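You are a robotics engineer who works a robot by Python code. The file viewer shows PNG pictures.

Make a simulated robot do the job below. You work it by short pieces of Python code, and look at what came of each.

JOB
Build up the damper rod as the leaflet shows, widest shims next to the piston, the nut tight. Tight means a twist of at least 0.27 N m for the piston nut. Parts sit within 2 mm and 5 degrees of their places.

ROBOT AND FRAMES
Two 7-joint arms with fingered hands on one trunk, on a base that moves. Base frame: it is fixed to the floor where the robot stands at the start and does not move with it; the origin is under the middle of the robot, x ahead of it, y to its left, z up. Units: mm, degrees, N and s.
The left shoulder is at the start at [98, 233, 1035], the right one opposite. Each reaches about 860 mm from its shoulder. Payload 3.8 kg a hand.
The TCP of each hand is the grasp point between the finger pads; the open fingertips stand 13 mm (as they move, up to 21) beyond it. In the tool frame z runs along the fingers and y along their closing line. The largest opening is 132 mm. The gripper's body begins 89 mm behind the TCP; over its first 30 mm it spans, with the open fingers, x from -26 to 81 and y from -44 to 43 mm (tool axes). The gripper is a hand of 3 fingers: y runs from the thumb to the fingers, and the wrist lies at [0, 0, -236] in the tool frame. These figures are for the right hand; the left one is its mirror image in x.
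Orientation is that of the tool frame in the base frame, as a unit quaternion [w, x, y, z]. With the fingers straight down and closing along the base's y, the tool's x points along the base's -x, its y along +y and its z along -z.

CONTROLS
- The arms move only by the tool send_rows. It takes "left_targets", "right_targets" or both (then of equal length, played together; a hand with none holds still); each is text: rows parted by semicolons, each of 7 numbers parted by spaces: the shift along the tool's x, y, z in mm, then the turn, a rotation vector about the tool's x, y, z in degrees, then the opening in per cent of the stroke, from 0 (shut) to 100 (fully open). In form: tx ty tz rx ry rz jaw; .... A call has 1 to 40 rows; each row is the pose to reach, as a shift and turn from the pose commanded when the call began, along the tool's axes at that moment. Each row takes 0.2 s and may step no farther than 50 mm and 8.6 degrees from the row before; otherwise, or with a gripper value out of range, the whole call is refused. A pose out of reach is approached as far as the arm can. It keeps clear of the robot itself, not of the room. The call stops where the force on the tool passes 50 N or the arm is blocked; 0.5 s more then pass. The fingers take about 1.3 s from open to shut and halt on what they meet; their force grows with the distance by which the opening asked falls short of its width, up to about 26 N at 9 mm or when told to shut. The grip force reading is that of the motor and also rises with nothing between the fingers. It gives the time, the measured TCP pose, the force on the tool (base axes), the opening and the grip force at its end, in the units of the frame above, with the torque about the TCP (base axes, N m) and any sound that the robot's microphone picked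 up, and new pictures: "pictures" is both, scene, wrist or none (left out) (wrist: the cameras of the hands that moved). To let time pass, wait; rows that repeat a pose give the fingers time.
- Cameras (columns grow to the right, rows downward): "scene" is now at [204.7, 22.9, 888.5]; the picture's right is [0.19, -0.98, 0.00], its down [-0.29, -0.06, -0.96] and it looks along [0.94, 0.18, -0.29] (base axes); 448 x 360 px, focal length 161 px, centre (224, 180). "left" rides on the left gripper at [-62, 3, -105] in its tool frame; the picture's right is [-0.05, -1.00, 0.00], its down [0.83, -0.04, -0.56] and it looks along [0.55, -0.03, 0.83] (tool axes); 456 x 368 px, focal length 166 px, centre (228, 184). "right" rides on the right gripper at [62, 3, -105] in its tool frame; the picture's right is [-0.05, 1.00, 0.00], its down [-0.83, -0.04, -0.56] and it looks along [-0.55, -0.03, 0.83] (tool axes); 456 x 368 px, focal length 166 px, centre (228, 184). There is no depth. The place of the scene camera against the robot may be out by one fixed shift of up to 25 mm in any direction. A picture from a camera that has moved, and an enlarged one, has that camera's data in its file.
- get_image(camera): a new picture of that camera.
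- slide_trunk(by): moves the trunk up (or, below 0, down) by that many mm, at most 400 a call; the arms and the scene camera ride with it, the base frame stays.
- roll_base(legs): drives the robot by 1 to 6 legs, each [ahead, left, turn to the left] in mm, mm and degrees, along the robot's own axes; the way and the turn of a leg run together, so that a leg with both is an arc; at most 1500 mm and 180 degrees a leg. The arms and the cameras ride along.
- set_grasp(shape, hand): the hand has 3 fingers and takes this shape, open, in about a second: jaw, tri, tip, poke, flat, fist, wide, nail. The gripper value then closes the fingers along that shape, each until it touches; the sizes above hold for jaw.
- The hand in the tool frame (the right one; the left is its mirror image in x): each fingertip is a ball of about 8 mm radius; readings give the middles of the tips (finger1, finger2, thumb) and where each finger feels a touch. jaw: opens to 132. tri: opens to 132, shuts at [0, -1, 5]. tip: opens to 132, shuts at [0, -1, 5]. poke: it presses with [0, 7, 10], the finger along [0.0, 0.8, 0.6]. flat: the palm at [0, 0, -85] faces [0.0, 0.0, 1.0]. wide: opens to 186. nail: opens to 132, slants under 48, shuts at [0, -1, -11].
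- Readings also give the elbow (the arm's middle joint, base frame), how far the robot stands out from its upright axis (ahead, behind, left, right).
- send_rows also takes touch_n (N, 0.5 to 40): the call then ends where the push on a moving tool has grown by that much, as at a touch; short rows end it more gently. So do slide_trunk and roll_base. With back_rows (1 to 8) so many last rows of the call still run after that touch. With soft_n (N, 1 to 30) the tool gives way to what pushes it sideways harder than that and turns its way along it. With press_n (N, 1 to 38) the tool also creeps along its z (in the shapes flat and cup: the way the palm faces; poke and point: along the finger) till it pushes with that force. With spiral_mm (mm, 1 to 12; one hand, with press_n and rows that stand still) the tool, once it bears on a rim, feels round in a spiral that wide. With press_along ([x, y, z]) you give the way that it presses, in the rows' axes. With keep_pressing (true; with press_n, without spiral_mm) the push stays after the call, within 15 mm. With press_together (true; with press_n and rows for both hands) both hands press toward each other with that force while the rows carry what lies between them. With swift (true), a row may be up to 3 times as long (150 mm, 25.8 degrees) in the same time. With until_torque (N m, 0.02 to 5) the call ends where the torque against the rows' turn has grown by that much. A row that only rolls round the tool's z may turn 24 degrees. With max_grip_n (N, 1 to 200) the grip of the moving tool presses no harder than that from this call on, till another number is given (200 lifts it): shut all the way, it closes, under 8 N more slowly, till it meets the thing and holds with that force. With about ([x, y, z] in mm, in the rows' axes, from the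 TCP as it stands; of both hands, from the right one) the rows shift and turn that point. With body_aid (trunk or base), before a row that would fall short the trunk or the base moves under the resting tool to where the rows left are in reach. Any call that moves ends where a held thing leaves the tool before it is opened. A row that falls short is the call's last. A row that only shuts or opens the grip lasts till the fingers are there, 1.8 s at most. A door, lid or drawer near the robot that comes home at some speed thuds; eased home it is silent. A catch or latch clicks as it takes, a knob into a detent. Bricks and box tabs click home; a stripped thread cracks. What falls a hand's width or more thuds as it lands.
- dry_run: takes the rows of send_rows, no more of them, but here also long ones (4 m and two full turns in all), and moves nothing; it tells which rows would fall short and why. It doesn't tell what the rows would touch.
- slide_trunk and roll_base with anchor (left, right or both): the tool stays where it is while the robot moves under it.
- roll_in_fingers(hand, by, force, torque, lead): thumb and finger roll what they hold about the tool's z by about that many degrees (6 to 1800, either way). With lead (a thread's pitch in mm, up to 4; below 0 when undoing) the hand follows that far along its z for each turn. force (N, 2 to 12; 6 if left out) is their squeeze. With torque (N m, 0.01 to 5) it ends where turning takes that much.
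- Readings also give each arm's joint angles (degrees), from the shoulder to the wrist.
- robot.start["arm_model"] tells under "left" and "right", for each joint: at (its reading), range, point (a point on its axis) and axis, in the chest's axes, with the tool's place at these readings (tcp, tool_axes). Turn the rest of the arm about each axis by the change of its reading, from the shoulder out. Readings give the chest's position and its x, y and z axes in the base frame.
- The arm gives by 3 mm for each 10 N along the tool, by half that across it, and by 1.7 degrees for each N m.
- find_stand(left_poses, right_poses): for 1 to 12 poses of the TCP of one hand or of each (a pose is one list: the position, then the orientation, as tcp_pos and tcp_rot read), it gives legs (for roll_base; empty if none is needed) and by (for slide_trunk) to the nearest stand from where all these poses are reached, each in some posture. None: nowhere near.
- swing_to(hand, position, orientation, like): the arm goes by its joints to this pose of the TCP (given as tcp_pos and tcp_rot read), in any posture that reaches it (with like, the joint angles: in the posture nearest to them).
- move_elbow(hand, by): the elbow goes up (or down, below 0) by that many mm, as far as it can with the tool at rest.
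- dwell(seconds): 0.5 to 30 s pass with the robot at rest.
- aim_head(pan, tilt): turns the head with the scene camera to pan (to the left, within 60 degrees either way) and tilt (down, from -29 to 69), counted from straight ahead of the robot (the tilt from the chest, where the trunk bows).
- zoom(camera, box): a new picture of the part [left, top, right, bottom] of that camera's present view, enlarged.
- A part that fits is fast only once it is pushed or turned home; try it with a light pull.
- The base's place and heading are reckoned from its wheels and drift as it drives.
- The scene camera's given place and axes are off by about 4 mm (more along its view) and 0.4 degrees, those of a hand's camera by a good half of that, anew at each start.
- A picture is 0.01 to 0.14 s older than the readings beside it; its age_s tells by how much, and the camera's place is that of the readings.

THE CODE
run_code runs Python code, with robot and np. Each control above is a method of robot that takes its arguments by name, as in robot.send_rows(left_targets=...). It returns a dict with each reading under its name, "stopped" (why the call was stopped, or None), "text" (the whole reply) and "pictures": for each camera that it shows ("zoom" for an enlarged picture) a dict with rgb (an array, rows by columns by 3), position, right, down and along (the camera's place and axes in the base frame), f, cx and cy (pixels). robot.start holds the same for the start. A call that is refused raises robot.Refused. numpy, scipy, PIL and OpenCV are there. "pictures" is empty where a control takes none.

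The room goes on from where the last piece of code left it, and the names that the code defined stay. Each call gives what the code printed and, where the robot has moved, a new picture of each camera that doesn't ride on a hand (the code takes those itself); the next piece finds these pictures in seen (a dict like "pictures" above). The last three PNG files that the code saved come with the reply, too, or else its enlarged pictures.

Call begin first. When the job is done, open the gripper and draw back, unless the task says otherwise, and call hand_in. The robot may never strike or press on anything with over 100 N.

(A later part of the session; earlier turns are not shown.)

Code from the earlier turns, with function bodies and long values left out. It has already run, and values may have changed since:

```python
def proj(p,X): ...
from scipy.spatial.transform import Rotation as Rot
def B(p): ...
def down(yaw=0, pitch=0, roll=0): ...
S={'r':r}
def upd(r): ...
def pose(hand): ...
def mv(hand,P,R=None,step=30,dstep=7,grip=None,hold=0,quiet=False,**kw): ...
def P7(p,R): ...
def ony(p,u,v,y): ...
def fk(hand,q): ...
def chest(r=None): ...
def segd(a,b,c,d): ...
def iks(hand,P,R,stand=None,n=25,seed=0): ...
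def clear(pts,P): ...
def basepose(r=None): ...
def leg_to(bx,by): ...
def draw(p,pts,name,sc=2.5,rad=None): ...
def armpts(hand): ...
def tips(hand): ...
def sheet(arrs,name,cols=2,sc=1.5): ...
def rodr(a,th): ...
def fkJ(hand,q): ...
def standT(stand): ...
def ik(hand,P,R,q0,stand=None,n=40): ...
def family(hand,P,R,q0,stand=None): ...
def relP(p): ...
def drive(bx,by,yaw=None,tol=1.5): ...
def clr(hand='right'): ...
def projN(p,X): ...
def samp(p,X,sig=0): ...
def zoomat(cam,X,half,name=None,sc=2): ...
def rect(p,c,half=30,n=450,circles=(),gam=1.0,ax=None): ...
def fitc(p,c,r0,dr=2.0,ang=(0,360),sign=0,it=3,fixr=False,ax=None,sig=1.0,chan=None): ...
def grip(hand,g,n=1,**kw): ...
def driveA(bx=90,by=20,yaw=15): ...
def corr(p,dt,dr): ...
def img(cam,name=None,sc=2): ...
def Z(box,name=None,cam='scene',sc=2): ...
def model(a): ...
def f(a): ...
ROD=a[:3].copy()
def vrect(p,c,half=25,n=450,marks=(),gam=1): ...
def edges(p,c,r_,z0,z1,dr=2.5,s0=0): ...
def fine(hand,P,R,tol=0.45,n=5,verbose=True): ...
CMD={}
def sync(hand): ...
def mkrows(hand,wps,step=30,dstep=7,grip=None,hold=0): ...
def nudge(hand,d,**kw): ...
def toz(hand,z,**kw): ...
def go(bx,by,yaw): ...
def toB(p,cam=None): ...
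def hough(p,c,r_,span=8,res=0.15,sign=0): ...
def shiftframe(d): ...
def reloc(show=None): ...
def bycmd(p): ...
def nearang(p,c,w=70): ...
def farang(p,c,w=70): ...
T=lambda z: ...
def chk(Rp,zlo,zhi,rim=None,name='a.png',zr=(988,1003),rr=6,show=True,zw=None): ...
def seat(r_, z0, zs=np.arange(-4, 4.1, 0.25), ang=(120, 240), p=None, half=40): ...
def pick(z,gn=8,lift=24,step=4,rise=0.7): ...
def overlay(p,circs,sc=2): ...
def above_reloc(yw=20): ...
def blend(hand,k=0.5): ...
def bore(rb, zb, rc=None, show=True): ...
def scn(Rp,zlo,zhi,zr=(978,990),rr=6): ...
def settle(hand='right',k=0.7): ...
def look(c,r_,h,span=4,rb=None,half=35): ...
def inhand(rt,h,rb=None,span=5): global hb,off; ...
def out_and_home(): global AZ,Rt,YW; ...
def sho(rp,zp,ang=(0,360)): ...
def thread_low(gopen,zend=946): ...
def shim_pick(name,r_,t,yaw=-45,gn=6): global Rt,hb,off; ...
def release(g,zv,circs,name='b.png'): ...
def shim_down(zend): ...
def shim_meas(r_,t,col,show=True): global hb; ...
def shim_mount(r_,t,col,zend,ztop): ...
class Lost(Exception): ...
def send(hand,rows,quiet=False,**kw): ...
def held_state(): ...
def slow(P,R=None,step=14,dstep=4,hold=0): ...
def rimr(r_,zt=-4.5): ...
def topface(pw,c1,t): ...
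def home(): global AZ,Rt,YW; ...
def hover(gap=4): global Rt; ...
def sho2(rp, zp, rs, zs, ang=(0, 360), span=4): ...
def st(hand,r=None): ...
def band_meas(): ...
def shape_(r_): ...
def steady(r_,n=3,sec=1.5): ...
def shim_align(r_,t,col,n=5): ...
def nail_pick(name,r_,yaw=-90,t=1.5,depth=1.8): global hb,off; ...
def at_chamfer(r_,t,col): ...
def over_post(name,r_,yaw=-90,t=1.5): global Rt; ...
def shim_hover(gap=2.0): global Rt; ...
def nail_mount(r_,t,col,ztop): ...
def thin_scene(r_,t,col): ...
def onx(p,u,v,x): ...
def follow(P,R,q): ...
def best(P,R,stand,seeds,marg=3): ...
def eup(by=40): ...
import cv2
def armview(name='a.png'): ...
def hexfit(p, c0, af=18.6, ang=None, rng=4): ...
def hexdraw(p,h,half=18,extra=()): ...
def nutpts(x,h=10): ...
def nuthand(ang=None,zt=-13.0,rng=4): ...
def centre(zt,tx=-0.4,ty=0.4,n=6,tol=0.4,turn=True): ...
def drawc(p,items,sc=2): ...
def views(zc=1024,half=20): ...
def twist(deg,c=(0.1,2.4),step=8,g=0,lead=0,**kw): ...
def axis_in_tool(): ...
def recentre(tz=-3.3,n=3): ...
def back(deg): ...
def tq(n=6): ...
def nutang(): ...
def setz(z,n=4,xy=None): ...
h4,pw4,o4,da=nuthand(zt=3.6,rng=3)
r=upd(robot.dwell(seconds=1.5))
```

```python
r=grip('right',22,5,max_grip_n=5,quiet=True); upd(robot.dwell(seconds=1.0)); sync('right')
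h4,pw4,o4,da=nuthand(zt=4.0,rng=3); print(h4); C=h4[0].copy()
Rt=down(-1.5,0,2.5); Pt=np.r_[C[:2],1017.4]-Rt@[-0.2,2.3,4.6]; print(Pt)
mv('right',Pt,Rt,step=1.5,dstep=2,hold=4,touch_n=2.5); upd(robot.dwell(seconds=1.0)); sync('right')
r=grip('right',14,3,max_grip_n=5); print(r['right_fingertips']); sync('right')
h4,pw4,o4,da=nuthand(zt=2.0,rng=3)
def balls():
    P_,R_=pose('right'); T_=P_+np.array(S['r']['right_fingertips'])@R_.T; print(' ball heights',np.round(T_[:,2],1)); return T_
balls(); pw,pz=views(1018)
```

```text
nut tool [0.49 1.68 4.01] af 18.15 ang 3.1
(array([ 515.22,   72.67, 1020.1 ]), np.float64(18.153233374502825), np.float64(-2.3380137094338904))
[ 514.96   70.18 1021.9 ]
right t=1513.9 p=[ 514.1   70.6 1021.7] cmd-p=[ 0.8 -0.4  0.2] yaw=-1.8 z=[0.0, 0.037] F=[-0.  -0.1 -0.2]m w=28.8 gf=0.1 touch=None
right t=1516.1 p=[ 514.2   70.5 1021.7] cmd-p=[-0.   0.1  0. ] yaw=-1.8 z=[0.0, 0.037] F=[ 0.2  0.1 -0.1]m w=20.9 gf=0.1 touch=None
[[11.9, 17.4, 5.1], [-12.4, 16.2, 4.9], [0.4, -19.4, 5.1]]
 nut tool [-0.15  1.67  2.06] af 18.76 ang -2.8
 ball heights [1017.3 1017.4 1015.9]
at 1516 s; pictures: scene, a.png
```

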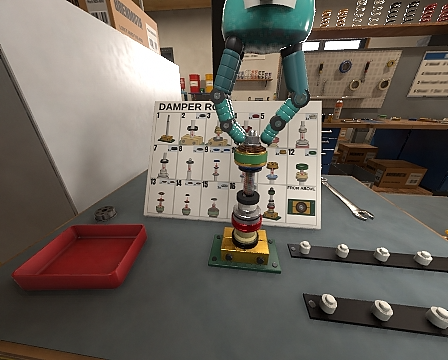

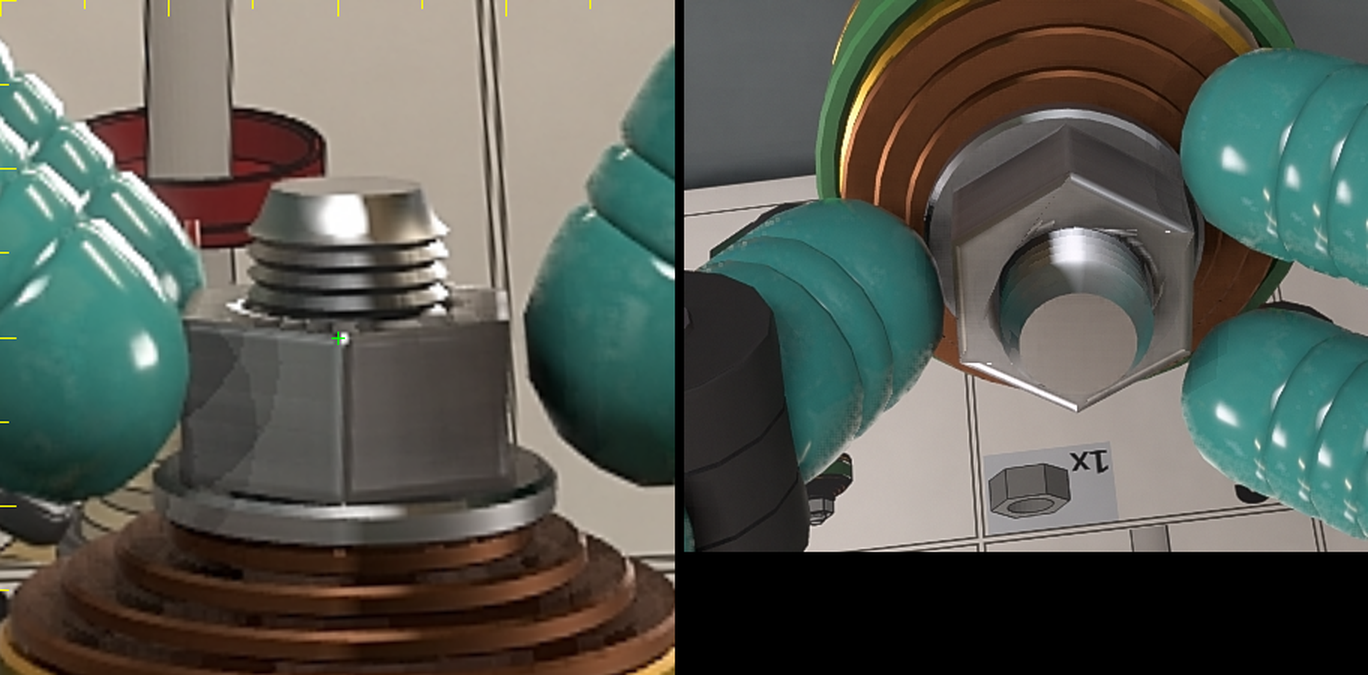

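```python
r=grip('right',0,5,max_grip_n=5); print(r['right_fingertips'])
def gap():
    t=np.array(S['r']['right_fingertips']); return (t[0,1]+t[1,1])/2-t[2,1]
print('gap',gap())
if gap()>26:
    r=grip('right',0,4,max_grip_n=10); print(r['right_fingertips'],gap())
    if gap()>25: r=grip('right',0,5,max_grip_n=16); print(r['right_fingertips'],gap())
    tq(4)
balls(); pw,pz=views(1018)
```

```text
right t=1518.5 p=[ 513.1   69.4 1018.1] cmd-p=[1.1 1.1 3.6] yaw=-1.9 z=[0.003, 0.038] F=[-0.  -0.8  1.5]m w=14.0 gf=5.0 touch=None
[[12.3, 11.8, 3.5], [-11.6, 10.9, 3.3], [-0.9, -13.1, 1.7]]
gap 24.450000000000003
 ball heights [1015.  1015.2 1015.9]
at 1519 s; pictures: scene, a.png
```

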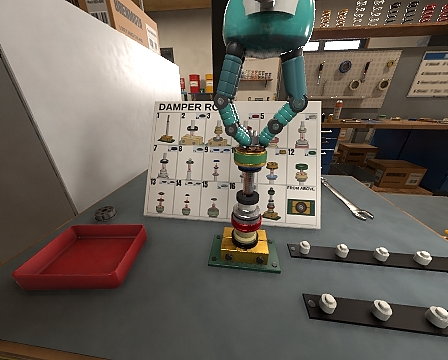

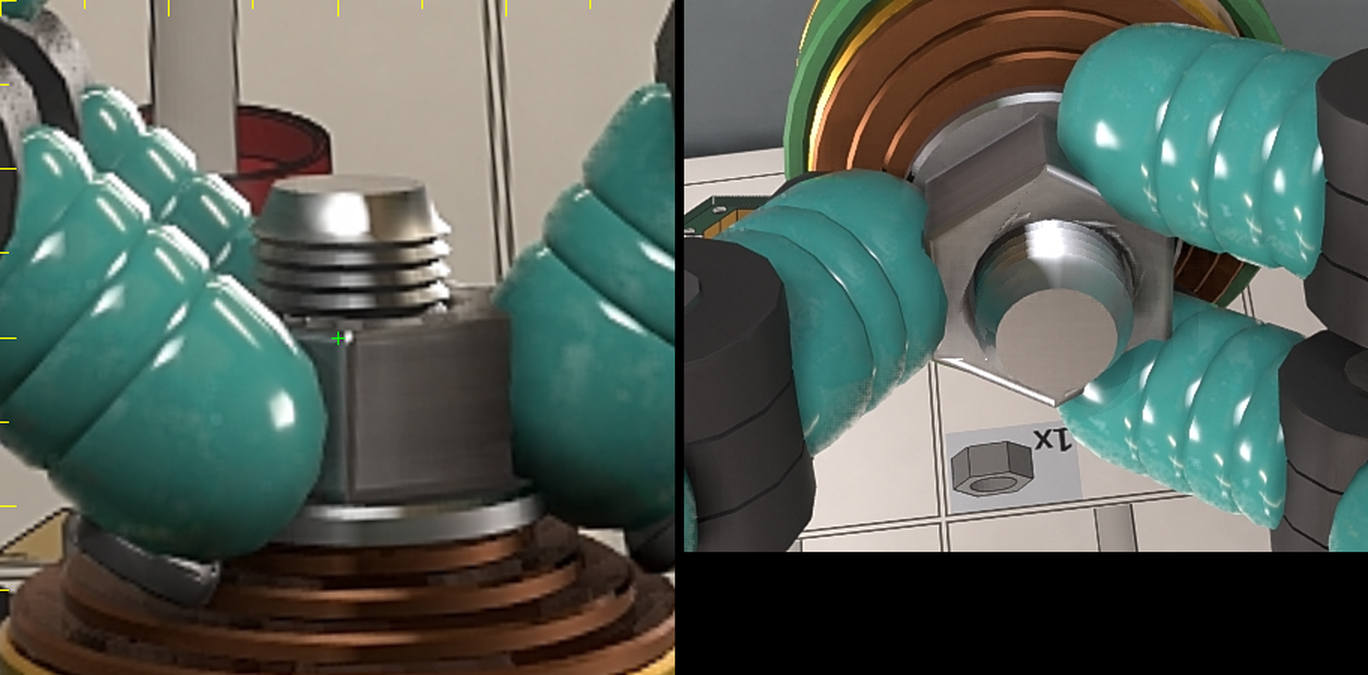

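```python
r=grip('right',16,5,max_grip_n=5); upd(robot.dwell(seconds=1.0)); sync('right')
setz(1022.6,xy=(514.4,70.6))
for i in range(2):
    r=grip('right',16,6); sync('right')
h4,pw4,o4,da=nuthand(zt=2.7,rng=3); print(h4); balls()
pw,pz=views(1018)
```

```text
right t=1522.4 p=[ 514.7   68.6 1033.8] cmd-p=[ -0.5   1.8 -12.1] yaw=-1.3 z=[0.001, 0.039] F=[-0.  -1.   1.7]m w=21.8 gf=0.1 touch=None
right t=1525.5 p=[ 513.7   72.1 1020. ] cmd-p=[ 0.6 -1.1 -0.2] yaw=-1.3 z=[0.003, 0.038] F=[-0.5  0.2  0.1] w=22.1 gf=0.1 touch=None
  ! stopped in row 8 (right hand): the force on the tool changed by as much as was asked; the commanded pose now lies on the row's line, as far along as the tool got
right t=1532.5 p=[ 514.    70.7 1023.2] cmd-p=[0. 0. 0.] yaw=-1.3 z=[0.001, 0.039] F=[ 0.   0.1 -0. ]m w=22.1 gf=0.0 touch=None
right t=1533.8 p=[ 514.    70.7 1023.2] cmd-p=[0. 0. 0.] yaw=-1.3 z=[0.001, 0.039] F=[ 0.1 -0.2 -0.1]m w=22.1 gf=0.1 touch=None
right t=1535.1 p=[ 514.    70.7 1023.2] cmd-p=[0. 0. 0.] yaw=-1.3 z=[0.001, 0.039] F=[0.1 0.  0. ]m w=22.1 gf=0.1 touch=None
 nut tool [0.5  2.83 2.81] af 18.55 ang -6.4
(array([ 513.55,   73.68, 1020.5 ]), np.float64(18.5546206927065), np.float64(52.26448570961637))
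 ball heights [1018.4 1019.5 1018.5]
at 1535 s; pictures: scene, a.png
```

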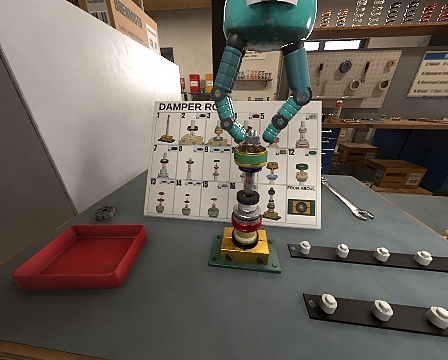

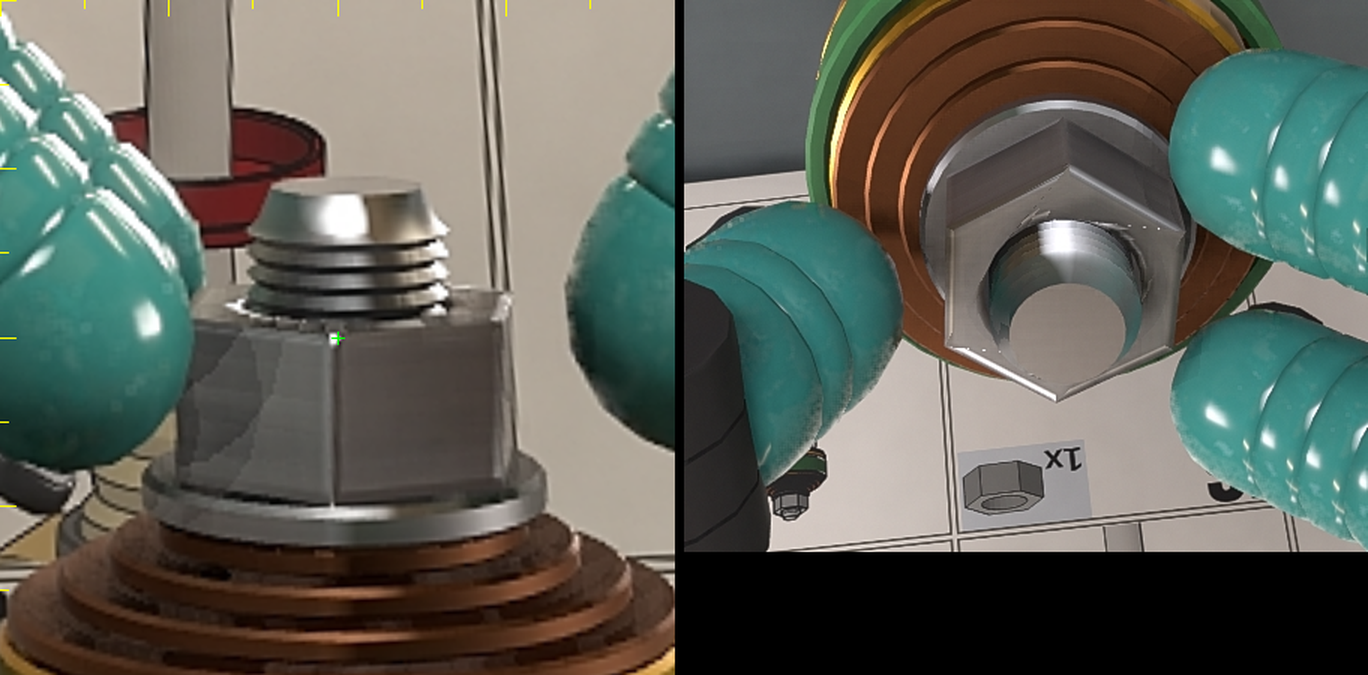

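```python
P_,R_=CMD['right']; mv('right',P_+[0.3,0.5,-1.0],Rot.from_euler('z',-4.5,degrees=True).as_matrix()@R_,step=1,dstep=2,hold=6); 
r=grip('right',16,6); sync('right'); balls()
if abs(pose('right')[0][2]-1022.2)<0.8:
    r=grip('right',0,5,max_grip_n=5); print(r['right_fingertips'],gap()); balls()
pw,pz=views(1018)
```

```text
right t=1537.0 p=[ 514.    70.  1023.3] cmd-p=[ 0.3  1.2 -1.1] yaw=-6.1 z=[0.006, 0.039] F=[ 0.   0.2 -0. ]m w=22.1 gf=0.0 touch=None
right t=1538.3 p=[ 514.    70.  1023.3] cmd-p=[ 0.2  0.7 -0.7] yaw=-6.1 z=[0.006, 0.039] F=[ 0.2 -0.   0.1]m w=22.1 gf=0.2 touch=None
 ball heights [1018.5 1019.6 1018.6]
at 1538 s; pictures: scene, a.png
```

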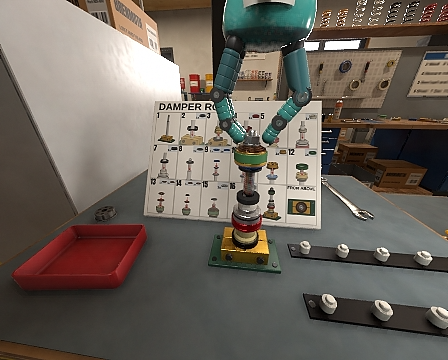

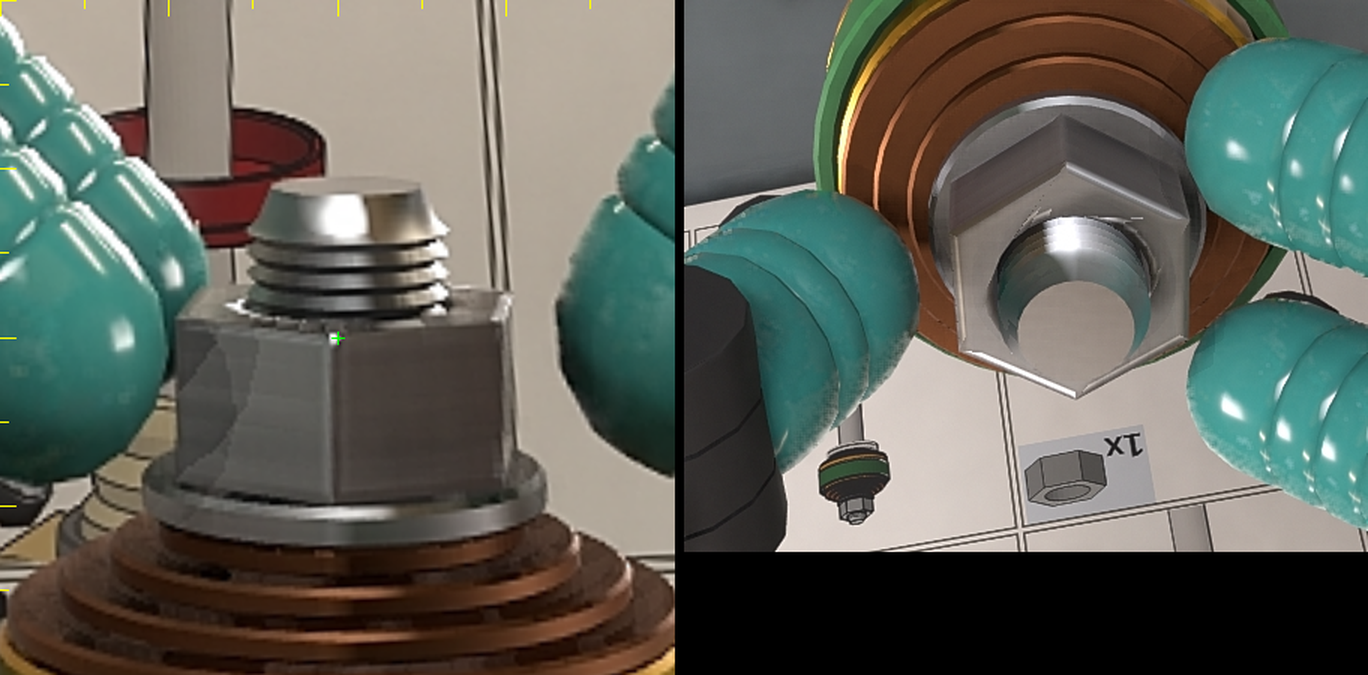

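```python
r=grip('right',0,5,max_grip_n=5); print(r['right_fingertips'],gap()); balls()
pw,pz=views(1018)
```

```text
right t=1540.1 p=[ 514.    70.  1023.2] cmd-p=[0.  0.  0.1] yaw=-6.1 z=[0.006, 0.039] F=[0.1 0.2 0. ]m w=12.6 gf=5.1 touch=[[6.2, 10.6, 4.6], [-6.0, 9.9, 4.9], [0.3, -8.4, 4.4]]
[[12.3, 14.7, 4.6], [-11.8, 12.4, 4.6], [-0.7, -15.4, 3.9]] 28.950000000000003
 ball heights [1019.2 1019.1 1018.7]
at 1540 s; pictures: scene, a.png
```

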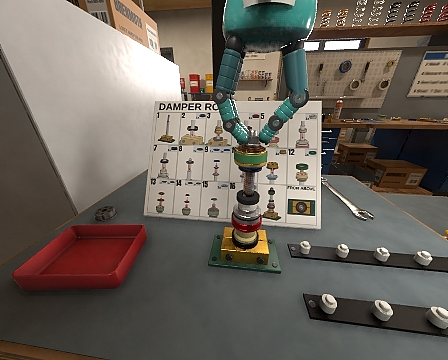

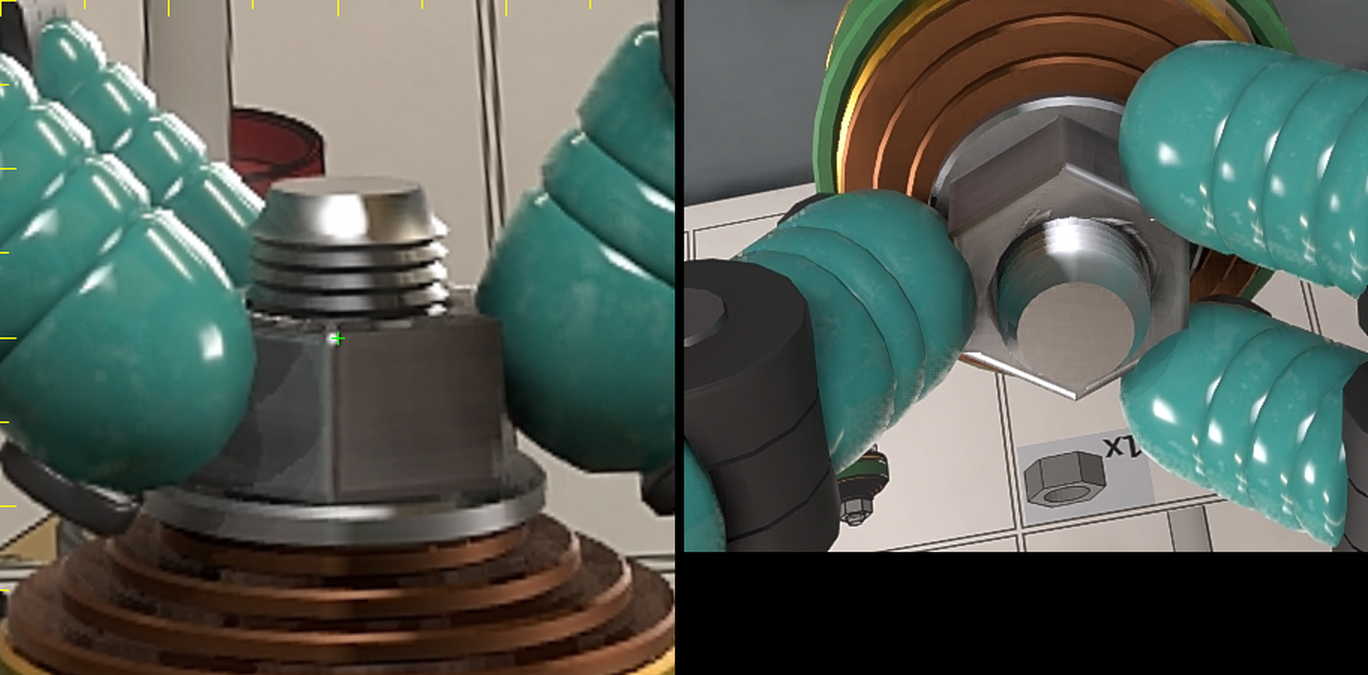

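```python
def vtwist(deg,step=1.5,hold=1,**kw):
    P_,R_=CMD['right']; c_=P_+R_@np.array([-0.2,2.0,4.5]); n=int(np.ceil(abs(deg)/step)); rows=[]
    for i in range(1,n+1):
        Q=Rot.from_euler('z',-deg*i/n,degrees=True).as_matrix(); Pi=c_+Q@(P_-c_); Ri=Q@R_
        rows.append(list(R_.T@(Pi-P_))+list(np.degrees(Rot.from_matrix(R_.T@Ri).as_rotvec()))+[0])
    return send('right',rows+[rows[-1]]*hold,**kw)
r=send('right',[[0,0,0,0,0,0,0]]*6,press_n=3,max_grip_n=14); print(r['right_fingertips'],gap()); balls(); tq(3)
if gap()>25:
    r=vtwist(12,press_n=3,until_torque=0.3); print(r['right_fingertips'],gap(),r['right_ft_torque']); tq(3)
pw,pz=views(1018)
```

```text
right t=1541.5 p=[ 514.2   70.8 1021.3] cmd-p=[-0.2 -0.8  0. ] yaw=-6.1 z=[0.004, 0.04] F=[ 0.1 -0.5  3. ]m w=11.2 gf=13.6 touch=[[7.1, 9.6, 7.8], [-7.1, 10.1, 7.8], [0.2, -7.8, 4.1]]
[[11.7, 13.0, 5.3], [-11.8, 12.2, 5.4], [0.4, -13.8, 3.4]] 26.4
 ball heights [1016.5 1016.4 1017.3]
 torque [ 0.04 -0.   -0.02] +- 0.012 about the rod -0.02 F [-0.  -0.5  2.6]
right t=1545.0 p=[ 513.3   69.9 1021.5] cmd-p=[0.3 0.3 0. ] yaw=-18.2 z=[0.01, 0.041] F=[ 0.1 -2.2  3.6] w=11.4 gf=14.1 touch=[[7.5, 9.7, 6.6], [-7.0, 9.6, 7.6], [0.7, -7.2, 3.7]]
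[[11.8, 11.8, 5.0], [-11.8, 12.2, 5.4], [0.4, -13.8, 3.4]] 25.8 [-0.02, -0.03, 0.11]
 torque [0.04 0.01 0.11] +- 0.008 about the rod 0.112 F [ 0.1 -2.   3. ]
at 1547 s; pictures: scene, a.png
```

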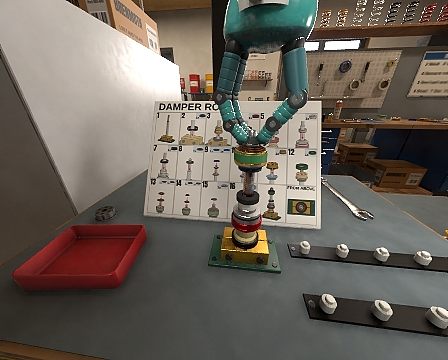

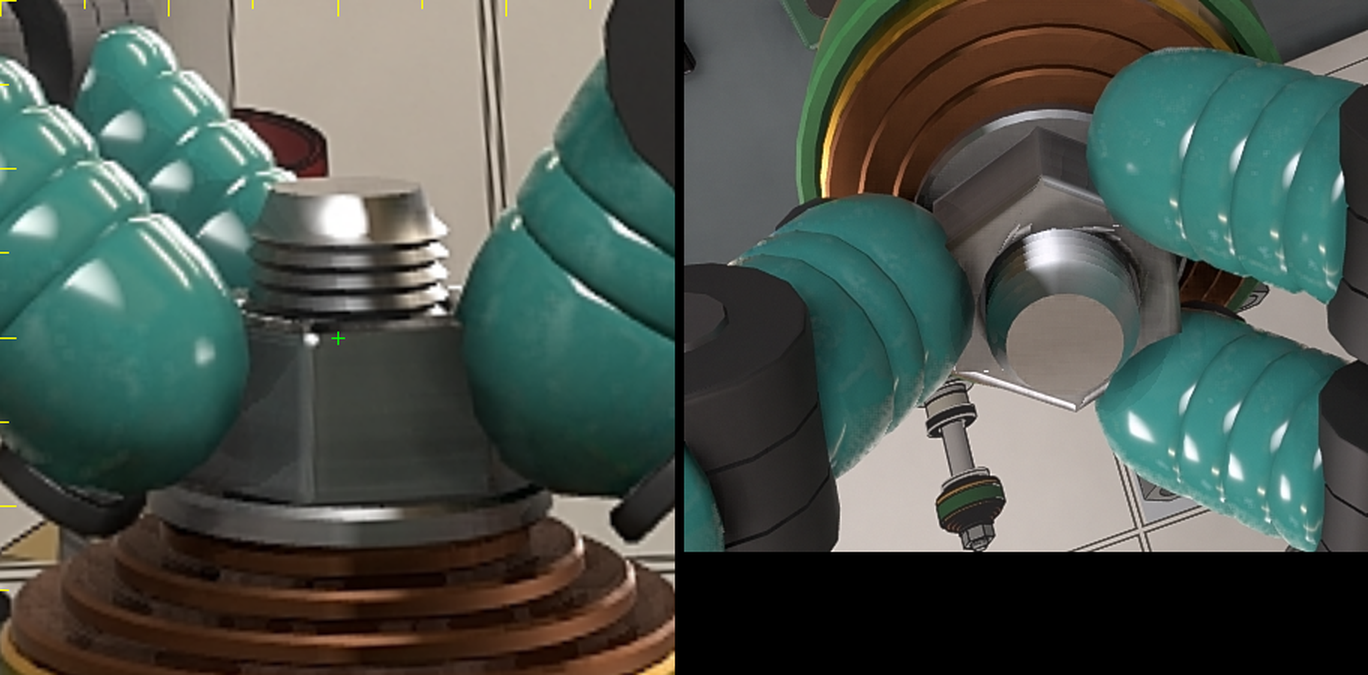

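```python
r=send('right',[[0,0,0,0,0,0,0]]*4,press_n=2.5,max_grip_n=17); print(r['right_fingertips'],gap())
ims=[]
for i in range(3):
    t0_=tq(2)
    r=vtwist(10,step=1.25,press_n=2.5,until_torque=float(max(0.40-t0_,0.08))); print(r['right_fingertips'],gap(),r['right_ft_torque']); t_=tq(3)
    pz=zoomat('scene',np.r_[ROD[:2],1016],22); ims.append(vrect(pz,np.r_[ROD[:2],1016],17)[0]); 
    P_,R_=CMD['right']; ims.append(zoomat('right',P_-[0,0,4],20)['rgb'])
    if t_>0.33 or r['stopped'] or gap()<23: break
sheet(ims,'a.png',2,1)
```

```text
right t=1547.5 p=[ 513.4   70.  1021.4] cmd-p=[0.2 0.1 0. ] yaw=-18.2 z=[0.01, 0.041] F=[ 0.8 -1.6  2.7]m w=11.5 gf=17.2 touch=[[7.2, 10.2, 7.4], [-7.3, 8.9, 8.1], [0.2, -8.2, 4.5]]
[[11.8, 11.8, 5.0], [-11.8, 12.2, 5.4], [0.1, -13.7, 3.1]] 25.7
 torque [0.05 0.01 0.05] +- 0.007 about the rod 0.053 F [ 0.7 -1.8  2.5]
right t=1550.6 p=[ 512.8   70.1 1021.4] cmd-p=[0.4 0.2 0. ] yaw=-28.0 z=[0.017, 0.035] F=[ 1.2 -1.7  1.3] w=11.5 gf=16.8 touch=[[8.0, 9.4, 7.1], [-7.2, 10.3, 7.9], [1.3, -7.8, 3.9]]
[[11.8, 11.8, 5.0], [-11.8, 12.2, 5.4], [0.1, -13.7, 3.1]] 25.7 [-0.04, -0.05, 0.13]
 torque [ 0.03 -0.01  0.13] +- 0.01 about the rod 0.131 F [ 0.7 -2.4  0.5]
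 torque [ 0.01 -0.01  0.1 ] +- 0.004 about the rod 0.1 F [ 1.  -2.7  0.7]
right t=1555.1 p=[ 512.8   71.2 1021.6] cmd-p=[ 0.2 -0.6  0. ] yaw=-37.5 z=[0.023, 0.033] F=[-0.6 -2.3  3.4] w=11.5 gf=17.7 touch=[[6.6, 10.2, 7.5], [-6.6, 9.6, 9.4], [0.6, -8.0, 3.7]]
[[11.8, 11.8, 5.0], [-11.4, 13.2, 5.5], [0.1, -13.7, 3.1]] 26.2 [-0.02, -0.07, 0.15]
 torque [ 0.06 -0.02  0.14] +- 0.009 about the rod 0.142 F [ 0.2 -1.3  2.9]
 torque [ 0.04 -0.04  0.12] +- 0.025 about the rod 0.118 F [ 0.3 -1.3  2.7]
right t=1559.8 p=[ 512.6   71.4 1021.6] cmd-p=[ 0.1 -0.6  0. ] yaw=-47.9 z=[0.032, 0.025] F=[-0.1 -0.8  2.1] w=11.1 gf=16.7 touch=[[7.3, 10.0, 6.3], [-7.0, 10.2, 8.2], [1.2, -8.2, 4.0]]
[[11.8, 11.8, 5.0], [-12.4, 11.3, 5.2], [0.1, -13.7, 3.1]] 25.25 [-0.06, -0.03, 0.14]
 torque [ 0.04 -0.04  0.12] +- 0.014 about the rod 0.12 F [-0.6 -0.8  2.7]
at 1561 s; pictures: scene, a.png
```

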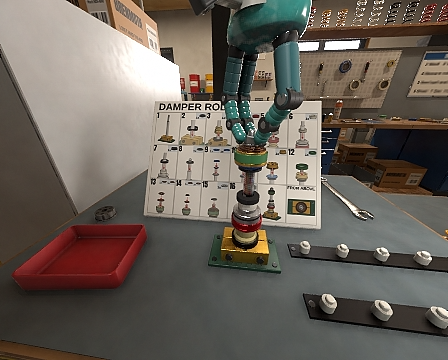

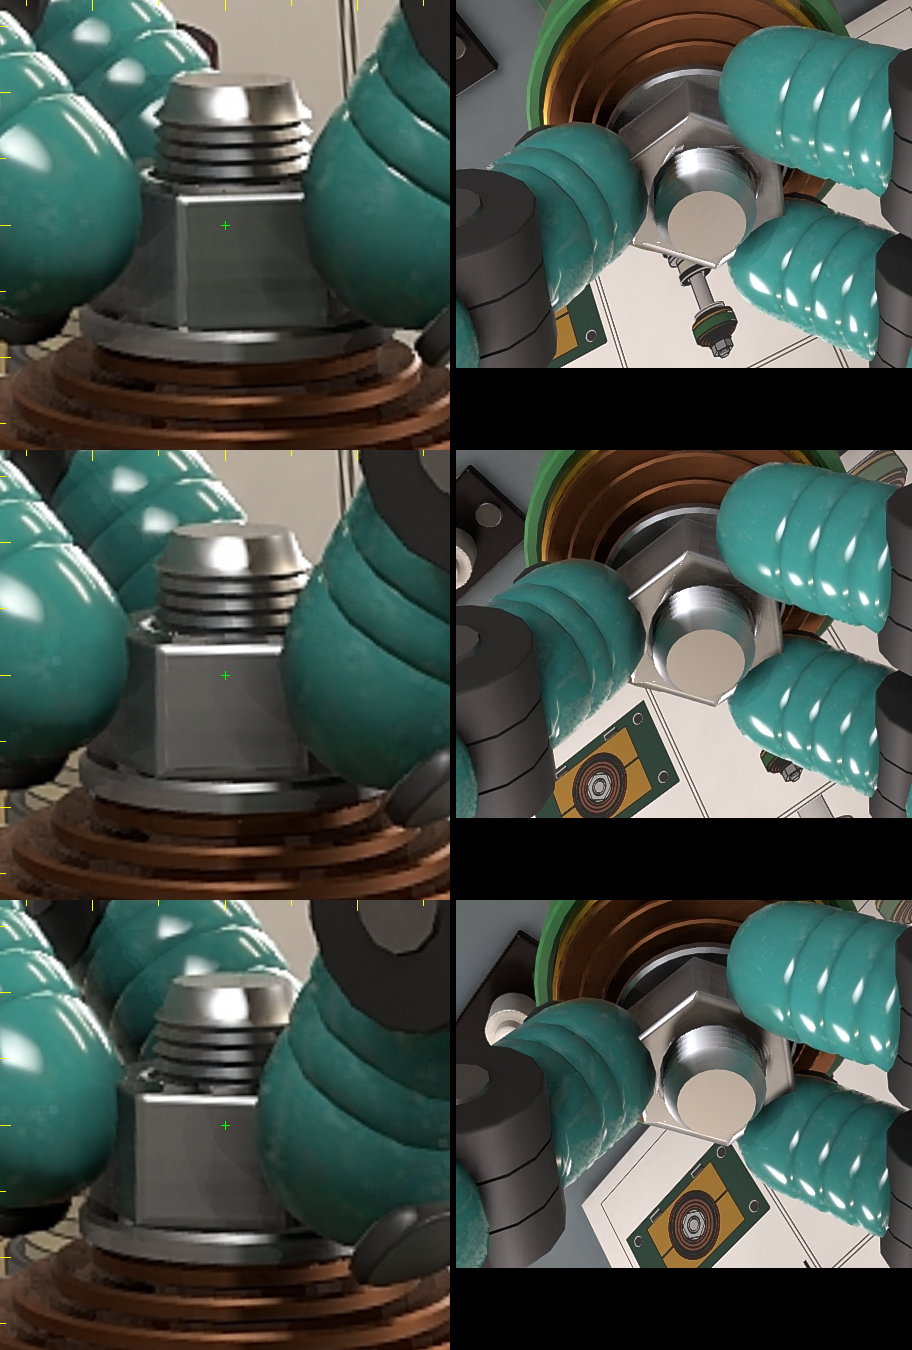

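```python
ims=[]
for i in range(5):
    t0_=S['r']['right_ft_torque'][2]
    r=vtwist(20,step=1.5,press_n=2,until_torque=0.22); print(r['right_fingertips'],gap(),r['right_ft_torque']); t_=tq(3)
    P_,R_=CMD['right']; ims.append(zoomat('right',P_-[0,0,4],20)['rgb'])
    if t_>0.25 or r['stopped'] or gap()<23: break
pz=zoomat('scene',np.r_[ROD[:2],1016],22); ims.append(vrect(pz,np.r_[ROD[:2],1016],17)[0])
sheet(ims,'a.png',3,0.9)
```

```text
right t=1565.0 p=[ 511.5   71.2 1021.6] cmd-p=[0.8 0.3 0. ] yaw=-67.9 z=[0.037, 0.016] F=[-0.3  0.4  1.2] w=10.6 gf=16.5 touch=[[7.3, 10.5, 6.6], [-7.2, 10.2, 9.9], [0.7, -8.5, 3.4]]
[[12.3, 11.6, 4.8], [-12.0, 13.2, 5.0], [-0.2, -13.7, 4.3]] 26.099999999999998 [-0.06, -0.05, 0.19]
 torque [ 0.06 -0.04  0.16] +- 0.005 about the rod 0.157 F [-0.4 -0.3  0.2]
right t=1570.7 p=[ 510.9   74.8 1021.6] cmd-p=[ 1.4 -2.5  0. ] yaw=-87.7 z=[0.038, 0.003] F=[-0.2  3.1  2.6] w=10.6 gf=16.8 touch=[[7.0, 8.9, 11.0], [-6.6, 11.6, 9.4], [0.8, -8.0, 3.8]]
[[12.3, 11.6, 4.8], [-11.9, 14.1, 5.0], [-0.2, -13.7, 4.3]] 26.549999999999997 [-0.09, -0.08, 0.28]
 torque [ 0.11 -0.06  0.23] +- 0.016 about the rod 0.224 F [-0.6  2.5  2.1]
right t=1575.4 p=[ 512.7   76.5 1020.1] cmd-p=[-0.3 -3.5  0. ] yaw=-107.8 z=[0.032, -0.01] F=[2.  7.4 1.3] w=11.5 gf=17.3 touch=[[6.3, 7.1, 7.7], [-9.7, 10.1, 6.8], [-2.7, -8.5, 3.1]]
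[[11.8, 7.9, 4.1], [-11.4, 15.2, 4.9], [0.0, -14.1, 2.7]] 25.65 [-0.04, 0.01, 0.11]
 torque [ 0.01 -0.06  0.09] +- 0.011 about the rod 0.076 F [2.2 6.7 2. ]
right t=1580.2 p=[ 513.7   75.  1021.7] cmd-p=[-0.9 -1.3  0. ] yaw=-127.5 z=[0.03, -0.023] F=[1.6 4.7 0.6] w=11.8 gf=16.6 touch=[[6.6, 6.8, 8.9], [-9.8, 9.4, 5.7], [-0.1, -8.3, 4.4]]
[[12.7, 10.3, 4.3], [-11.4, 15.2, 4.9], [0.0, -14.1, 2.7]] 26.85 [-0.06, -0.01, 0.2]
 torque [ 0.01 -0.03  0.16] +- 0.014 about the rod 0.145 F [1.9 4.3 0.7]
right t=1585.0 p=[ 512.3   76.1 1027.6] cmd-p=[ 1.1 -2.   0. ] yaw=-148.0 z=[0.016, -0.033] F=[-2.1 -0.4  1.9] w=6.4 gf=17.0 touch=[[6.9, 9.9, 15.1], [-8.5, 4.3, 12.6], [1.3, -6.9, 10.3]]
[[12.1, 11.3, 6.3], [-12.1, 5.9, 3.3], [0.1, -5.7, 0.5]] 14.3 [0.02, -0.1, 0.09]
 torque [0.06 0.02 0.09] +- 0.007 about the rod 0.099 F [-2.6 -0.1  2.5]
at 1587 s; pictures: scene, a.png
```

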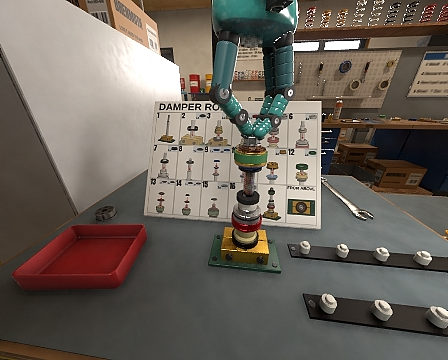

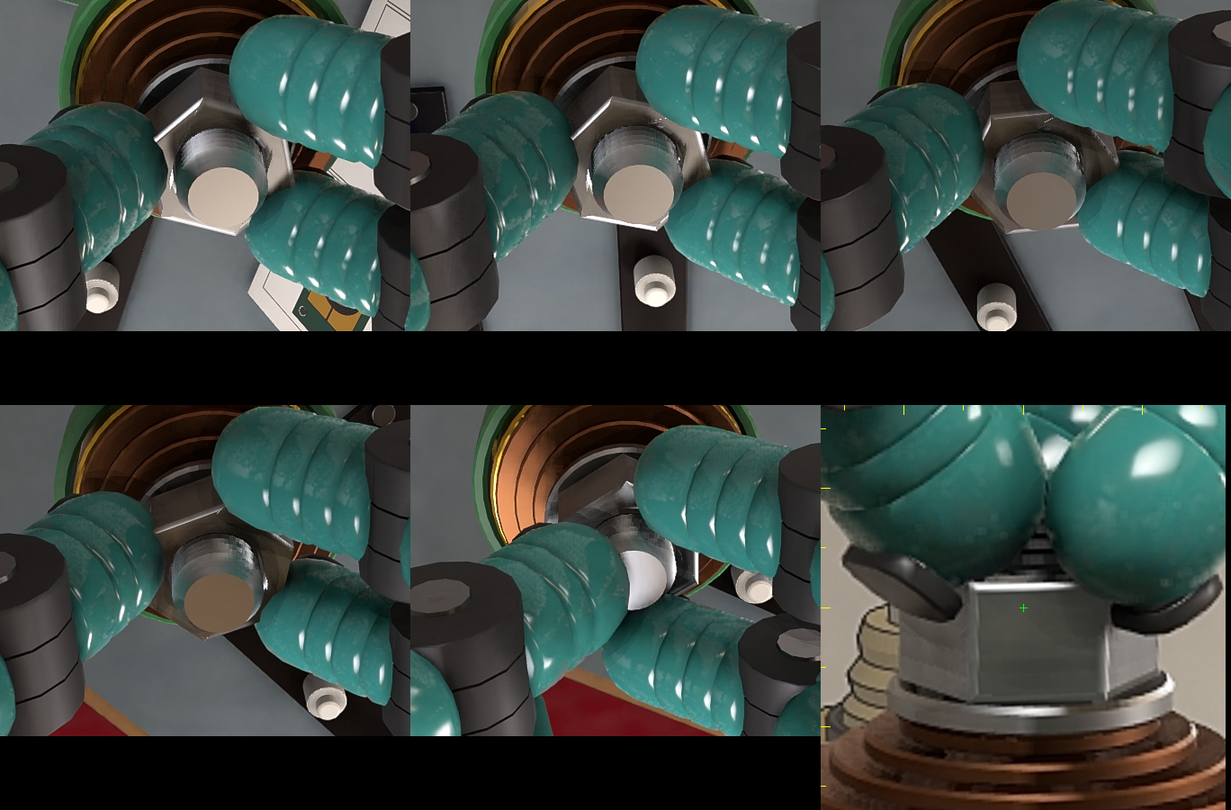

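```python
r=grip('right',24,6,max_grip_n=5); upd(robot.dwell(seconds=1.0)); sync('right'); st('right')
P_,R_=CMD['right']
r=mv('right',np.r_[P_[:2],1045],down(-148),step=6,hold=2,quiet=True)
r=mv('right',(514,71,1045),down(0),hold=3); settle(); settle()
def nutstate(show=True):
    P_,R_=CMD['right']; pw=bycmd(zoomat('right',np.r_[ROD[:2],1020],24)); h=hexfit(pw,np.r_[ROD[:2],1019.8],af=18.8,rng=3); print(' nut',np.round(h[0],1),round(h[1],2),'corner',round(h[2]%60,1))
    pz=zoomat('scene',np.r_[ROD[:2],1014],26); v=vrect(pz,np.r_[ROD[:2],1014],20)[0]
    if show: sheet([v,hexdraw(pw,h)],'a.png',2,1.4)
    return h
h=nutstate()
```

```text
right t=1588.5 p=[ 512.7   75.9 1027.3] cmd-p=[ 0.8 -1.8  0.3] yaw=-148.1 z=[0.015, -0.035] F=[-0.6 -0.   0.8]m w=33.1 gf=0.0 touch=None
right t=1589.5 p=[ 512.7   75.9 1027.2] cmd-p=[0. 0. 0.] yaw=-148.1 z=[0.015, -0.035] F=[-0.1 -0.   0. ]m w=33.1 gf=0.1 touch=None
right t=1595.7 p=[ 515.3   70.9 1045. ] cmd-p=[-1.3  0.1  0. ] yaw=0.1 z=[0.003, -0.002] F=[-0. -0. -0.]m w=33.1 gf=0.0 touch=None
 nut [ 514.6   73.2 1019.8] 18.91 corner 31.8
at 1597 s; pictures: scene, a.png
```

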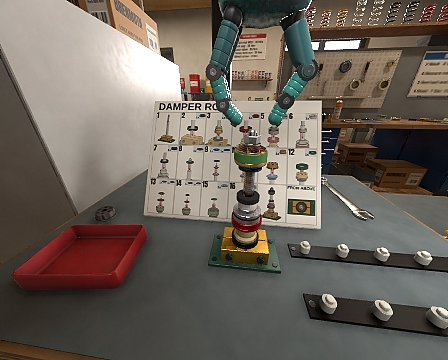

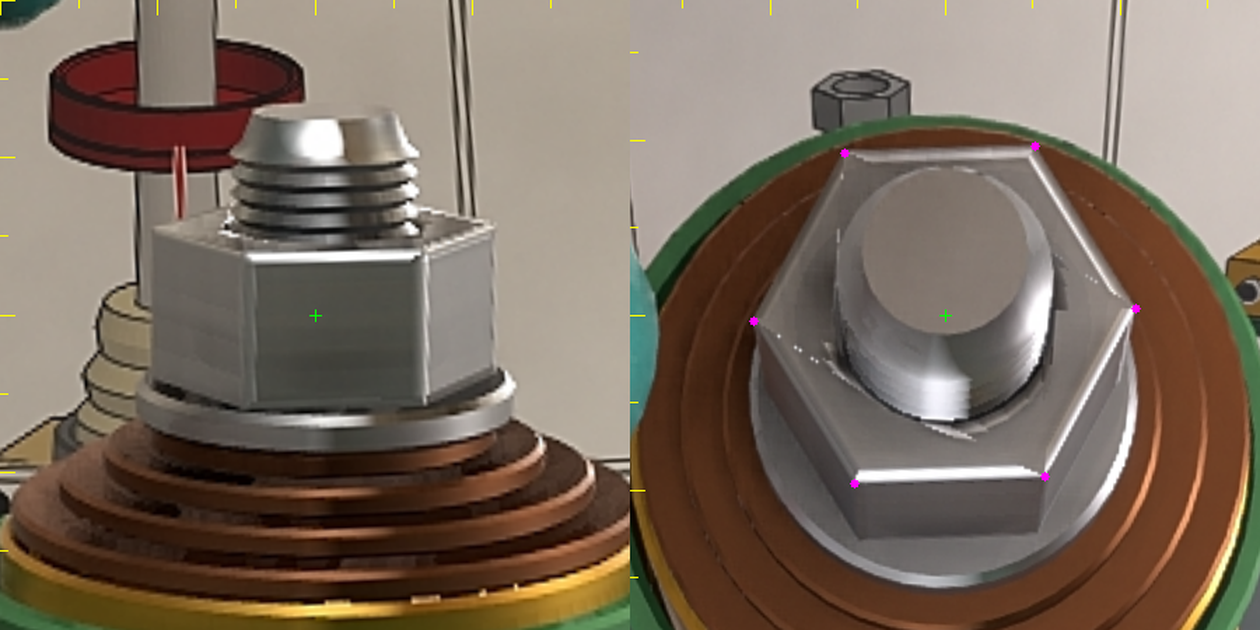

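```python
def ballz(show=False):
    P_,R_=pose('right'); T_=P_+np.array(S['r']['right_fingertips'])@R_.T
    pz=zoomat('scene',np.r_[ROD[:2],1016],36); im=pz['rgb'].astype(float); teal=(im[...,1]>im[...,0]*1.35+3)&(im[...,2]>im[...,0]*1.2)&(im[...,2]>0.7*im[...,1])
    tipv=proj(pz,ROD)[1]; out=[]; d=pz['rgb'].copy()
    for X in T_:
        u,v=proj(pz,X-[0,0,8]); k=pz['f']/((X-pz['position'])@pz['along']); u0,u1=int(u-2.5*k),int(u+2.5*k); v1=int(v+3.5*k)
        rows=np.where(teal[:v1,max(u0,0):u1].sum(1)>=3)[0]
        if len(rows)==0: out.append(np.nan); continue
        vb=rows.max()+0.5; out.append(onx(pz,u,vb,X[0])[2]+8.05); cv2.line(d,(u0,int(vb)),(u1,int(vb)),(255,0,255),1)
    print(' ball z by picture',np.round(out,1),'by readings',np.round(T_[:,2],1)); return np.array(out),d
def goflat(yaw,zb=1018.2,roll=2.0):
    Rt=Rot.from_euler('z',yaw,degrees=True).as_matrix()@down(0,0,roll); Pt=np.r_[h[0][:2],zb]-Rt@[-0.1,2.0,4.6]
    mv('right',Pt+[0,0,12],Rt,step=6,hold=2,grip=17,quiet=True); settle(k=0.5)
    mv('right',Pt+[0,0,1.5],Rt,step=3,hold=4,quiet=True,touch_n=2.5); settle(k=0.5); st('right')
    for i in range(4):
        h4,pw4,o4,da=nuthand(zt=CMD['right'][0][2]-1019.6,rng=3); z_,d=ballz(); P_,R_=CMD['right']
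        e=R_@np.r_[(o4-[-0.2,2.0,0])[:2],0]; e[2]=zb-np.nanmedian(z_)
        if np.abs(e[:2]).max()<0.6 and abs(e[2])<0.35: break
        if i<3: nudge('right',e*0.7,hold=5,quiet=True)
    return d,pw4
d,pw4=goflat(31.8); sheet([d,pw4['rgb']],'a.png',2,1.5)
```

```text
right t=1601.4 p=[ 516.9   71.1 1026. ] cmd-p=[-0.4  0.1 -0.5] yaw=31.7 z=[-0.019, 0.028] F=[ 0.1 -0.1 -0.2]m w=21.9 gf=0.2 touch=None
 nut tool [1.13 2.63 5.96] af 18.98 ang 0.2
 ball z by picture [1021.6 1022.2 1021.3] by readings [1020.8 1022.1 1021.4]
 nut tool [0.54 2.33 3.38] af 18.92 ang 0.3
 ball z by picture [1020.1 1020.3 1019.1] by readings [1017.4 1018.7 1018. ]
 nut tool [0.28 1.82 1.99] af 18.96 ang -0.4
 ball z by picture [1018.6 1018.6 1017.7] by readings [1016.3 1017.6 1016.9]
 nut tool [-0.87  1.57  1.44] af 19.03 ang -0.1
 ball z by picture [1017.5 1017.7 1016.9] by readings [1015.4 1016.7 1016. ]
at 1605 s; pictures: scene, a.png
```

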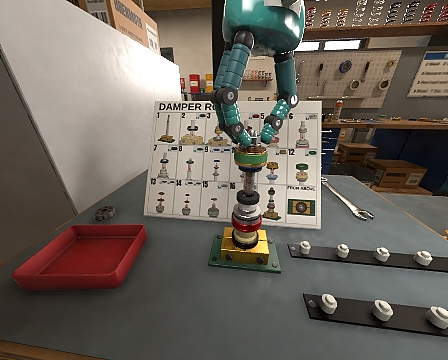

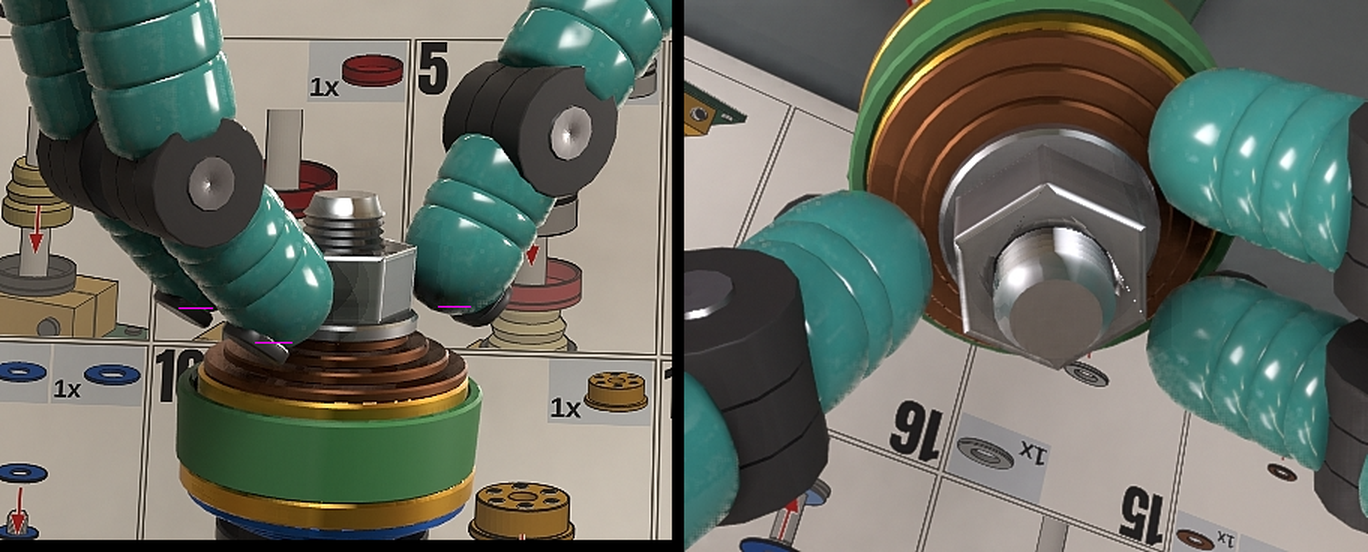

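```python
P_,R_=CMD['right']; nudge('right',R_@[-0.4,-0.2,-0.2],hold=4,quiet=True); ballz()
r=grip('right',0,5,max_grip_n=5); print(r['right_fingertips'],gap()); z_,d=ballz()
ims=[d]
def vrows(deg,step,pre=0,hold=0):
    P_,R_=CMD['right']; c_=P_+R_@np.array([-0.2,2.0,4.5]); n=int(np.ceil(abs(deg)/step)); rows=[[0]*7]*pre
    for i in range(1,n+1):
        Q=Rot.from_euler('z',-deg*i/n,degrees=True).as_matrix(); Pi=c_+Q@(P_-c_); Ri=Q@R_
        rows.append(list(R_.T@(Pi-P_))+list(np.degrees(Rot.from_matrix(R_.T@Ri).as_rotvec()))+[0])
    return rows+[rows[-1]]*hold
if gap()>27:
    r=grip('right',0,3,max_grip_n=22); print(r['right_fingertips'],gap(),r['right_ft_torque']); z_,d=ballz(); ims.append(d)
    if gap()>24:
        r=send('right',vrows(24,5),until_torque=0.42); print(r['right_fingertips'],gap(),r['right_ft_torque']); z_,d=ballz(); ims.append(d)
P_,R_=CMD['right']; ims.append(zoomat('right',P_-[0,0,4],20)['rgb'])
sheet(ims,'a.png',2,1.3)
```

```text
ball z by picture [1017.5 1017.7 1016.9] by readings [1015.5 1016.8 1016.1]
right t=1609.2 p=[ 516.    70.  1018.2] cmd-p=[-1.3  1.2  2.8] yaw=31.7 z=[-0.019, 0.03] F=[-0.1 -0.7  1.7]m w=13.2 gf=4.9 touch=[[6.6, 10.2, 12.4], [-6.8, 10.6, 13.4], [0.2, -8.5, 6.1]]
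[[12.2, 12.5, 4.9], [-11.7, 11.5, 4.8], [0.3, -14.8, 2.8]] 26.8
 ball z by picture [1016.3 1016.7 1015.7] by readings [1013.7 1013.8 1014.9]
at 1609 s; pictures: scene, a.png
```

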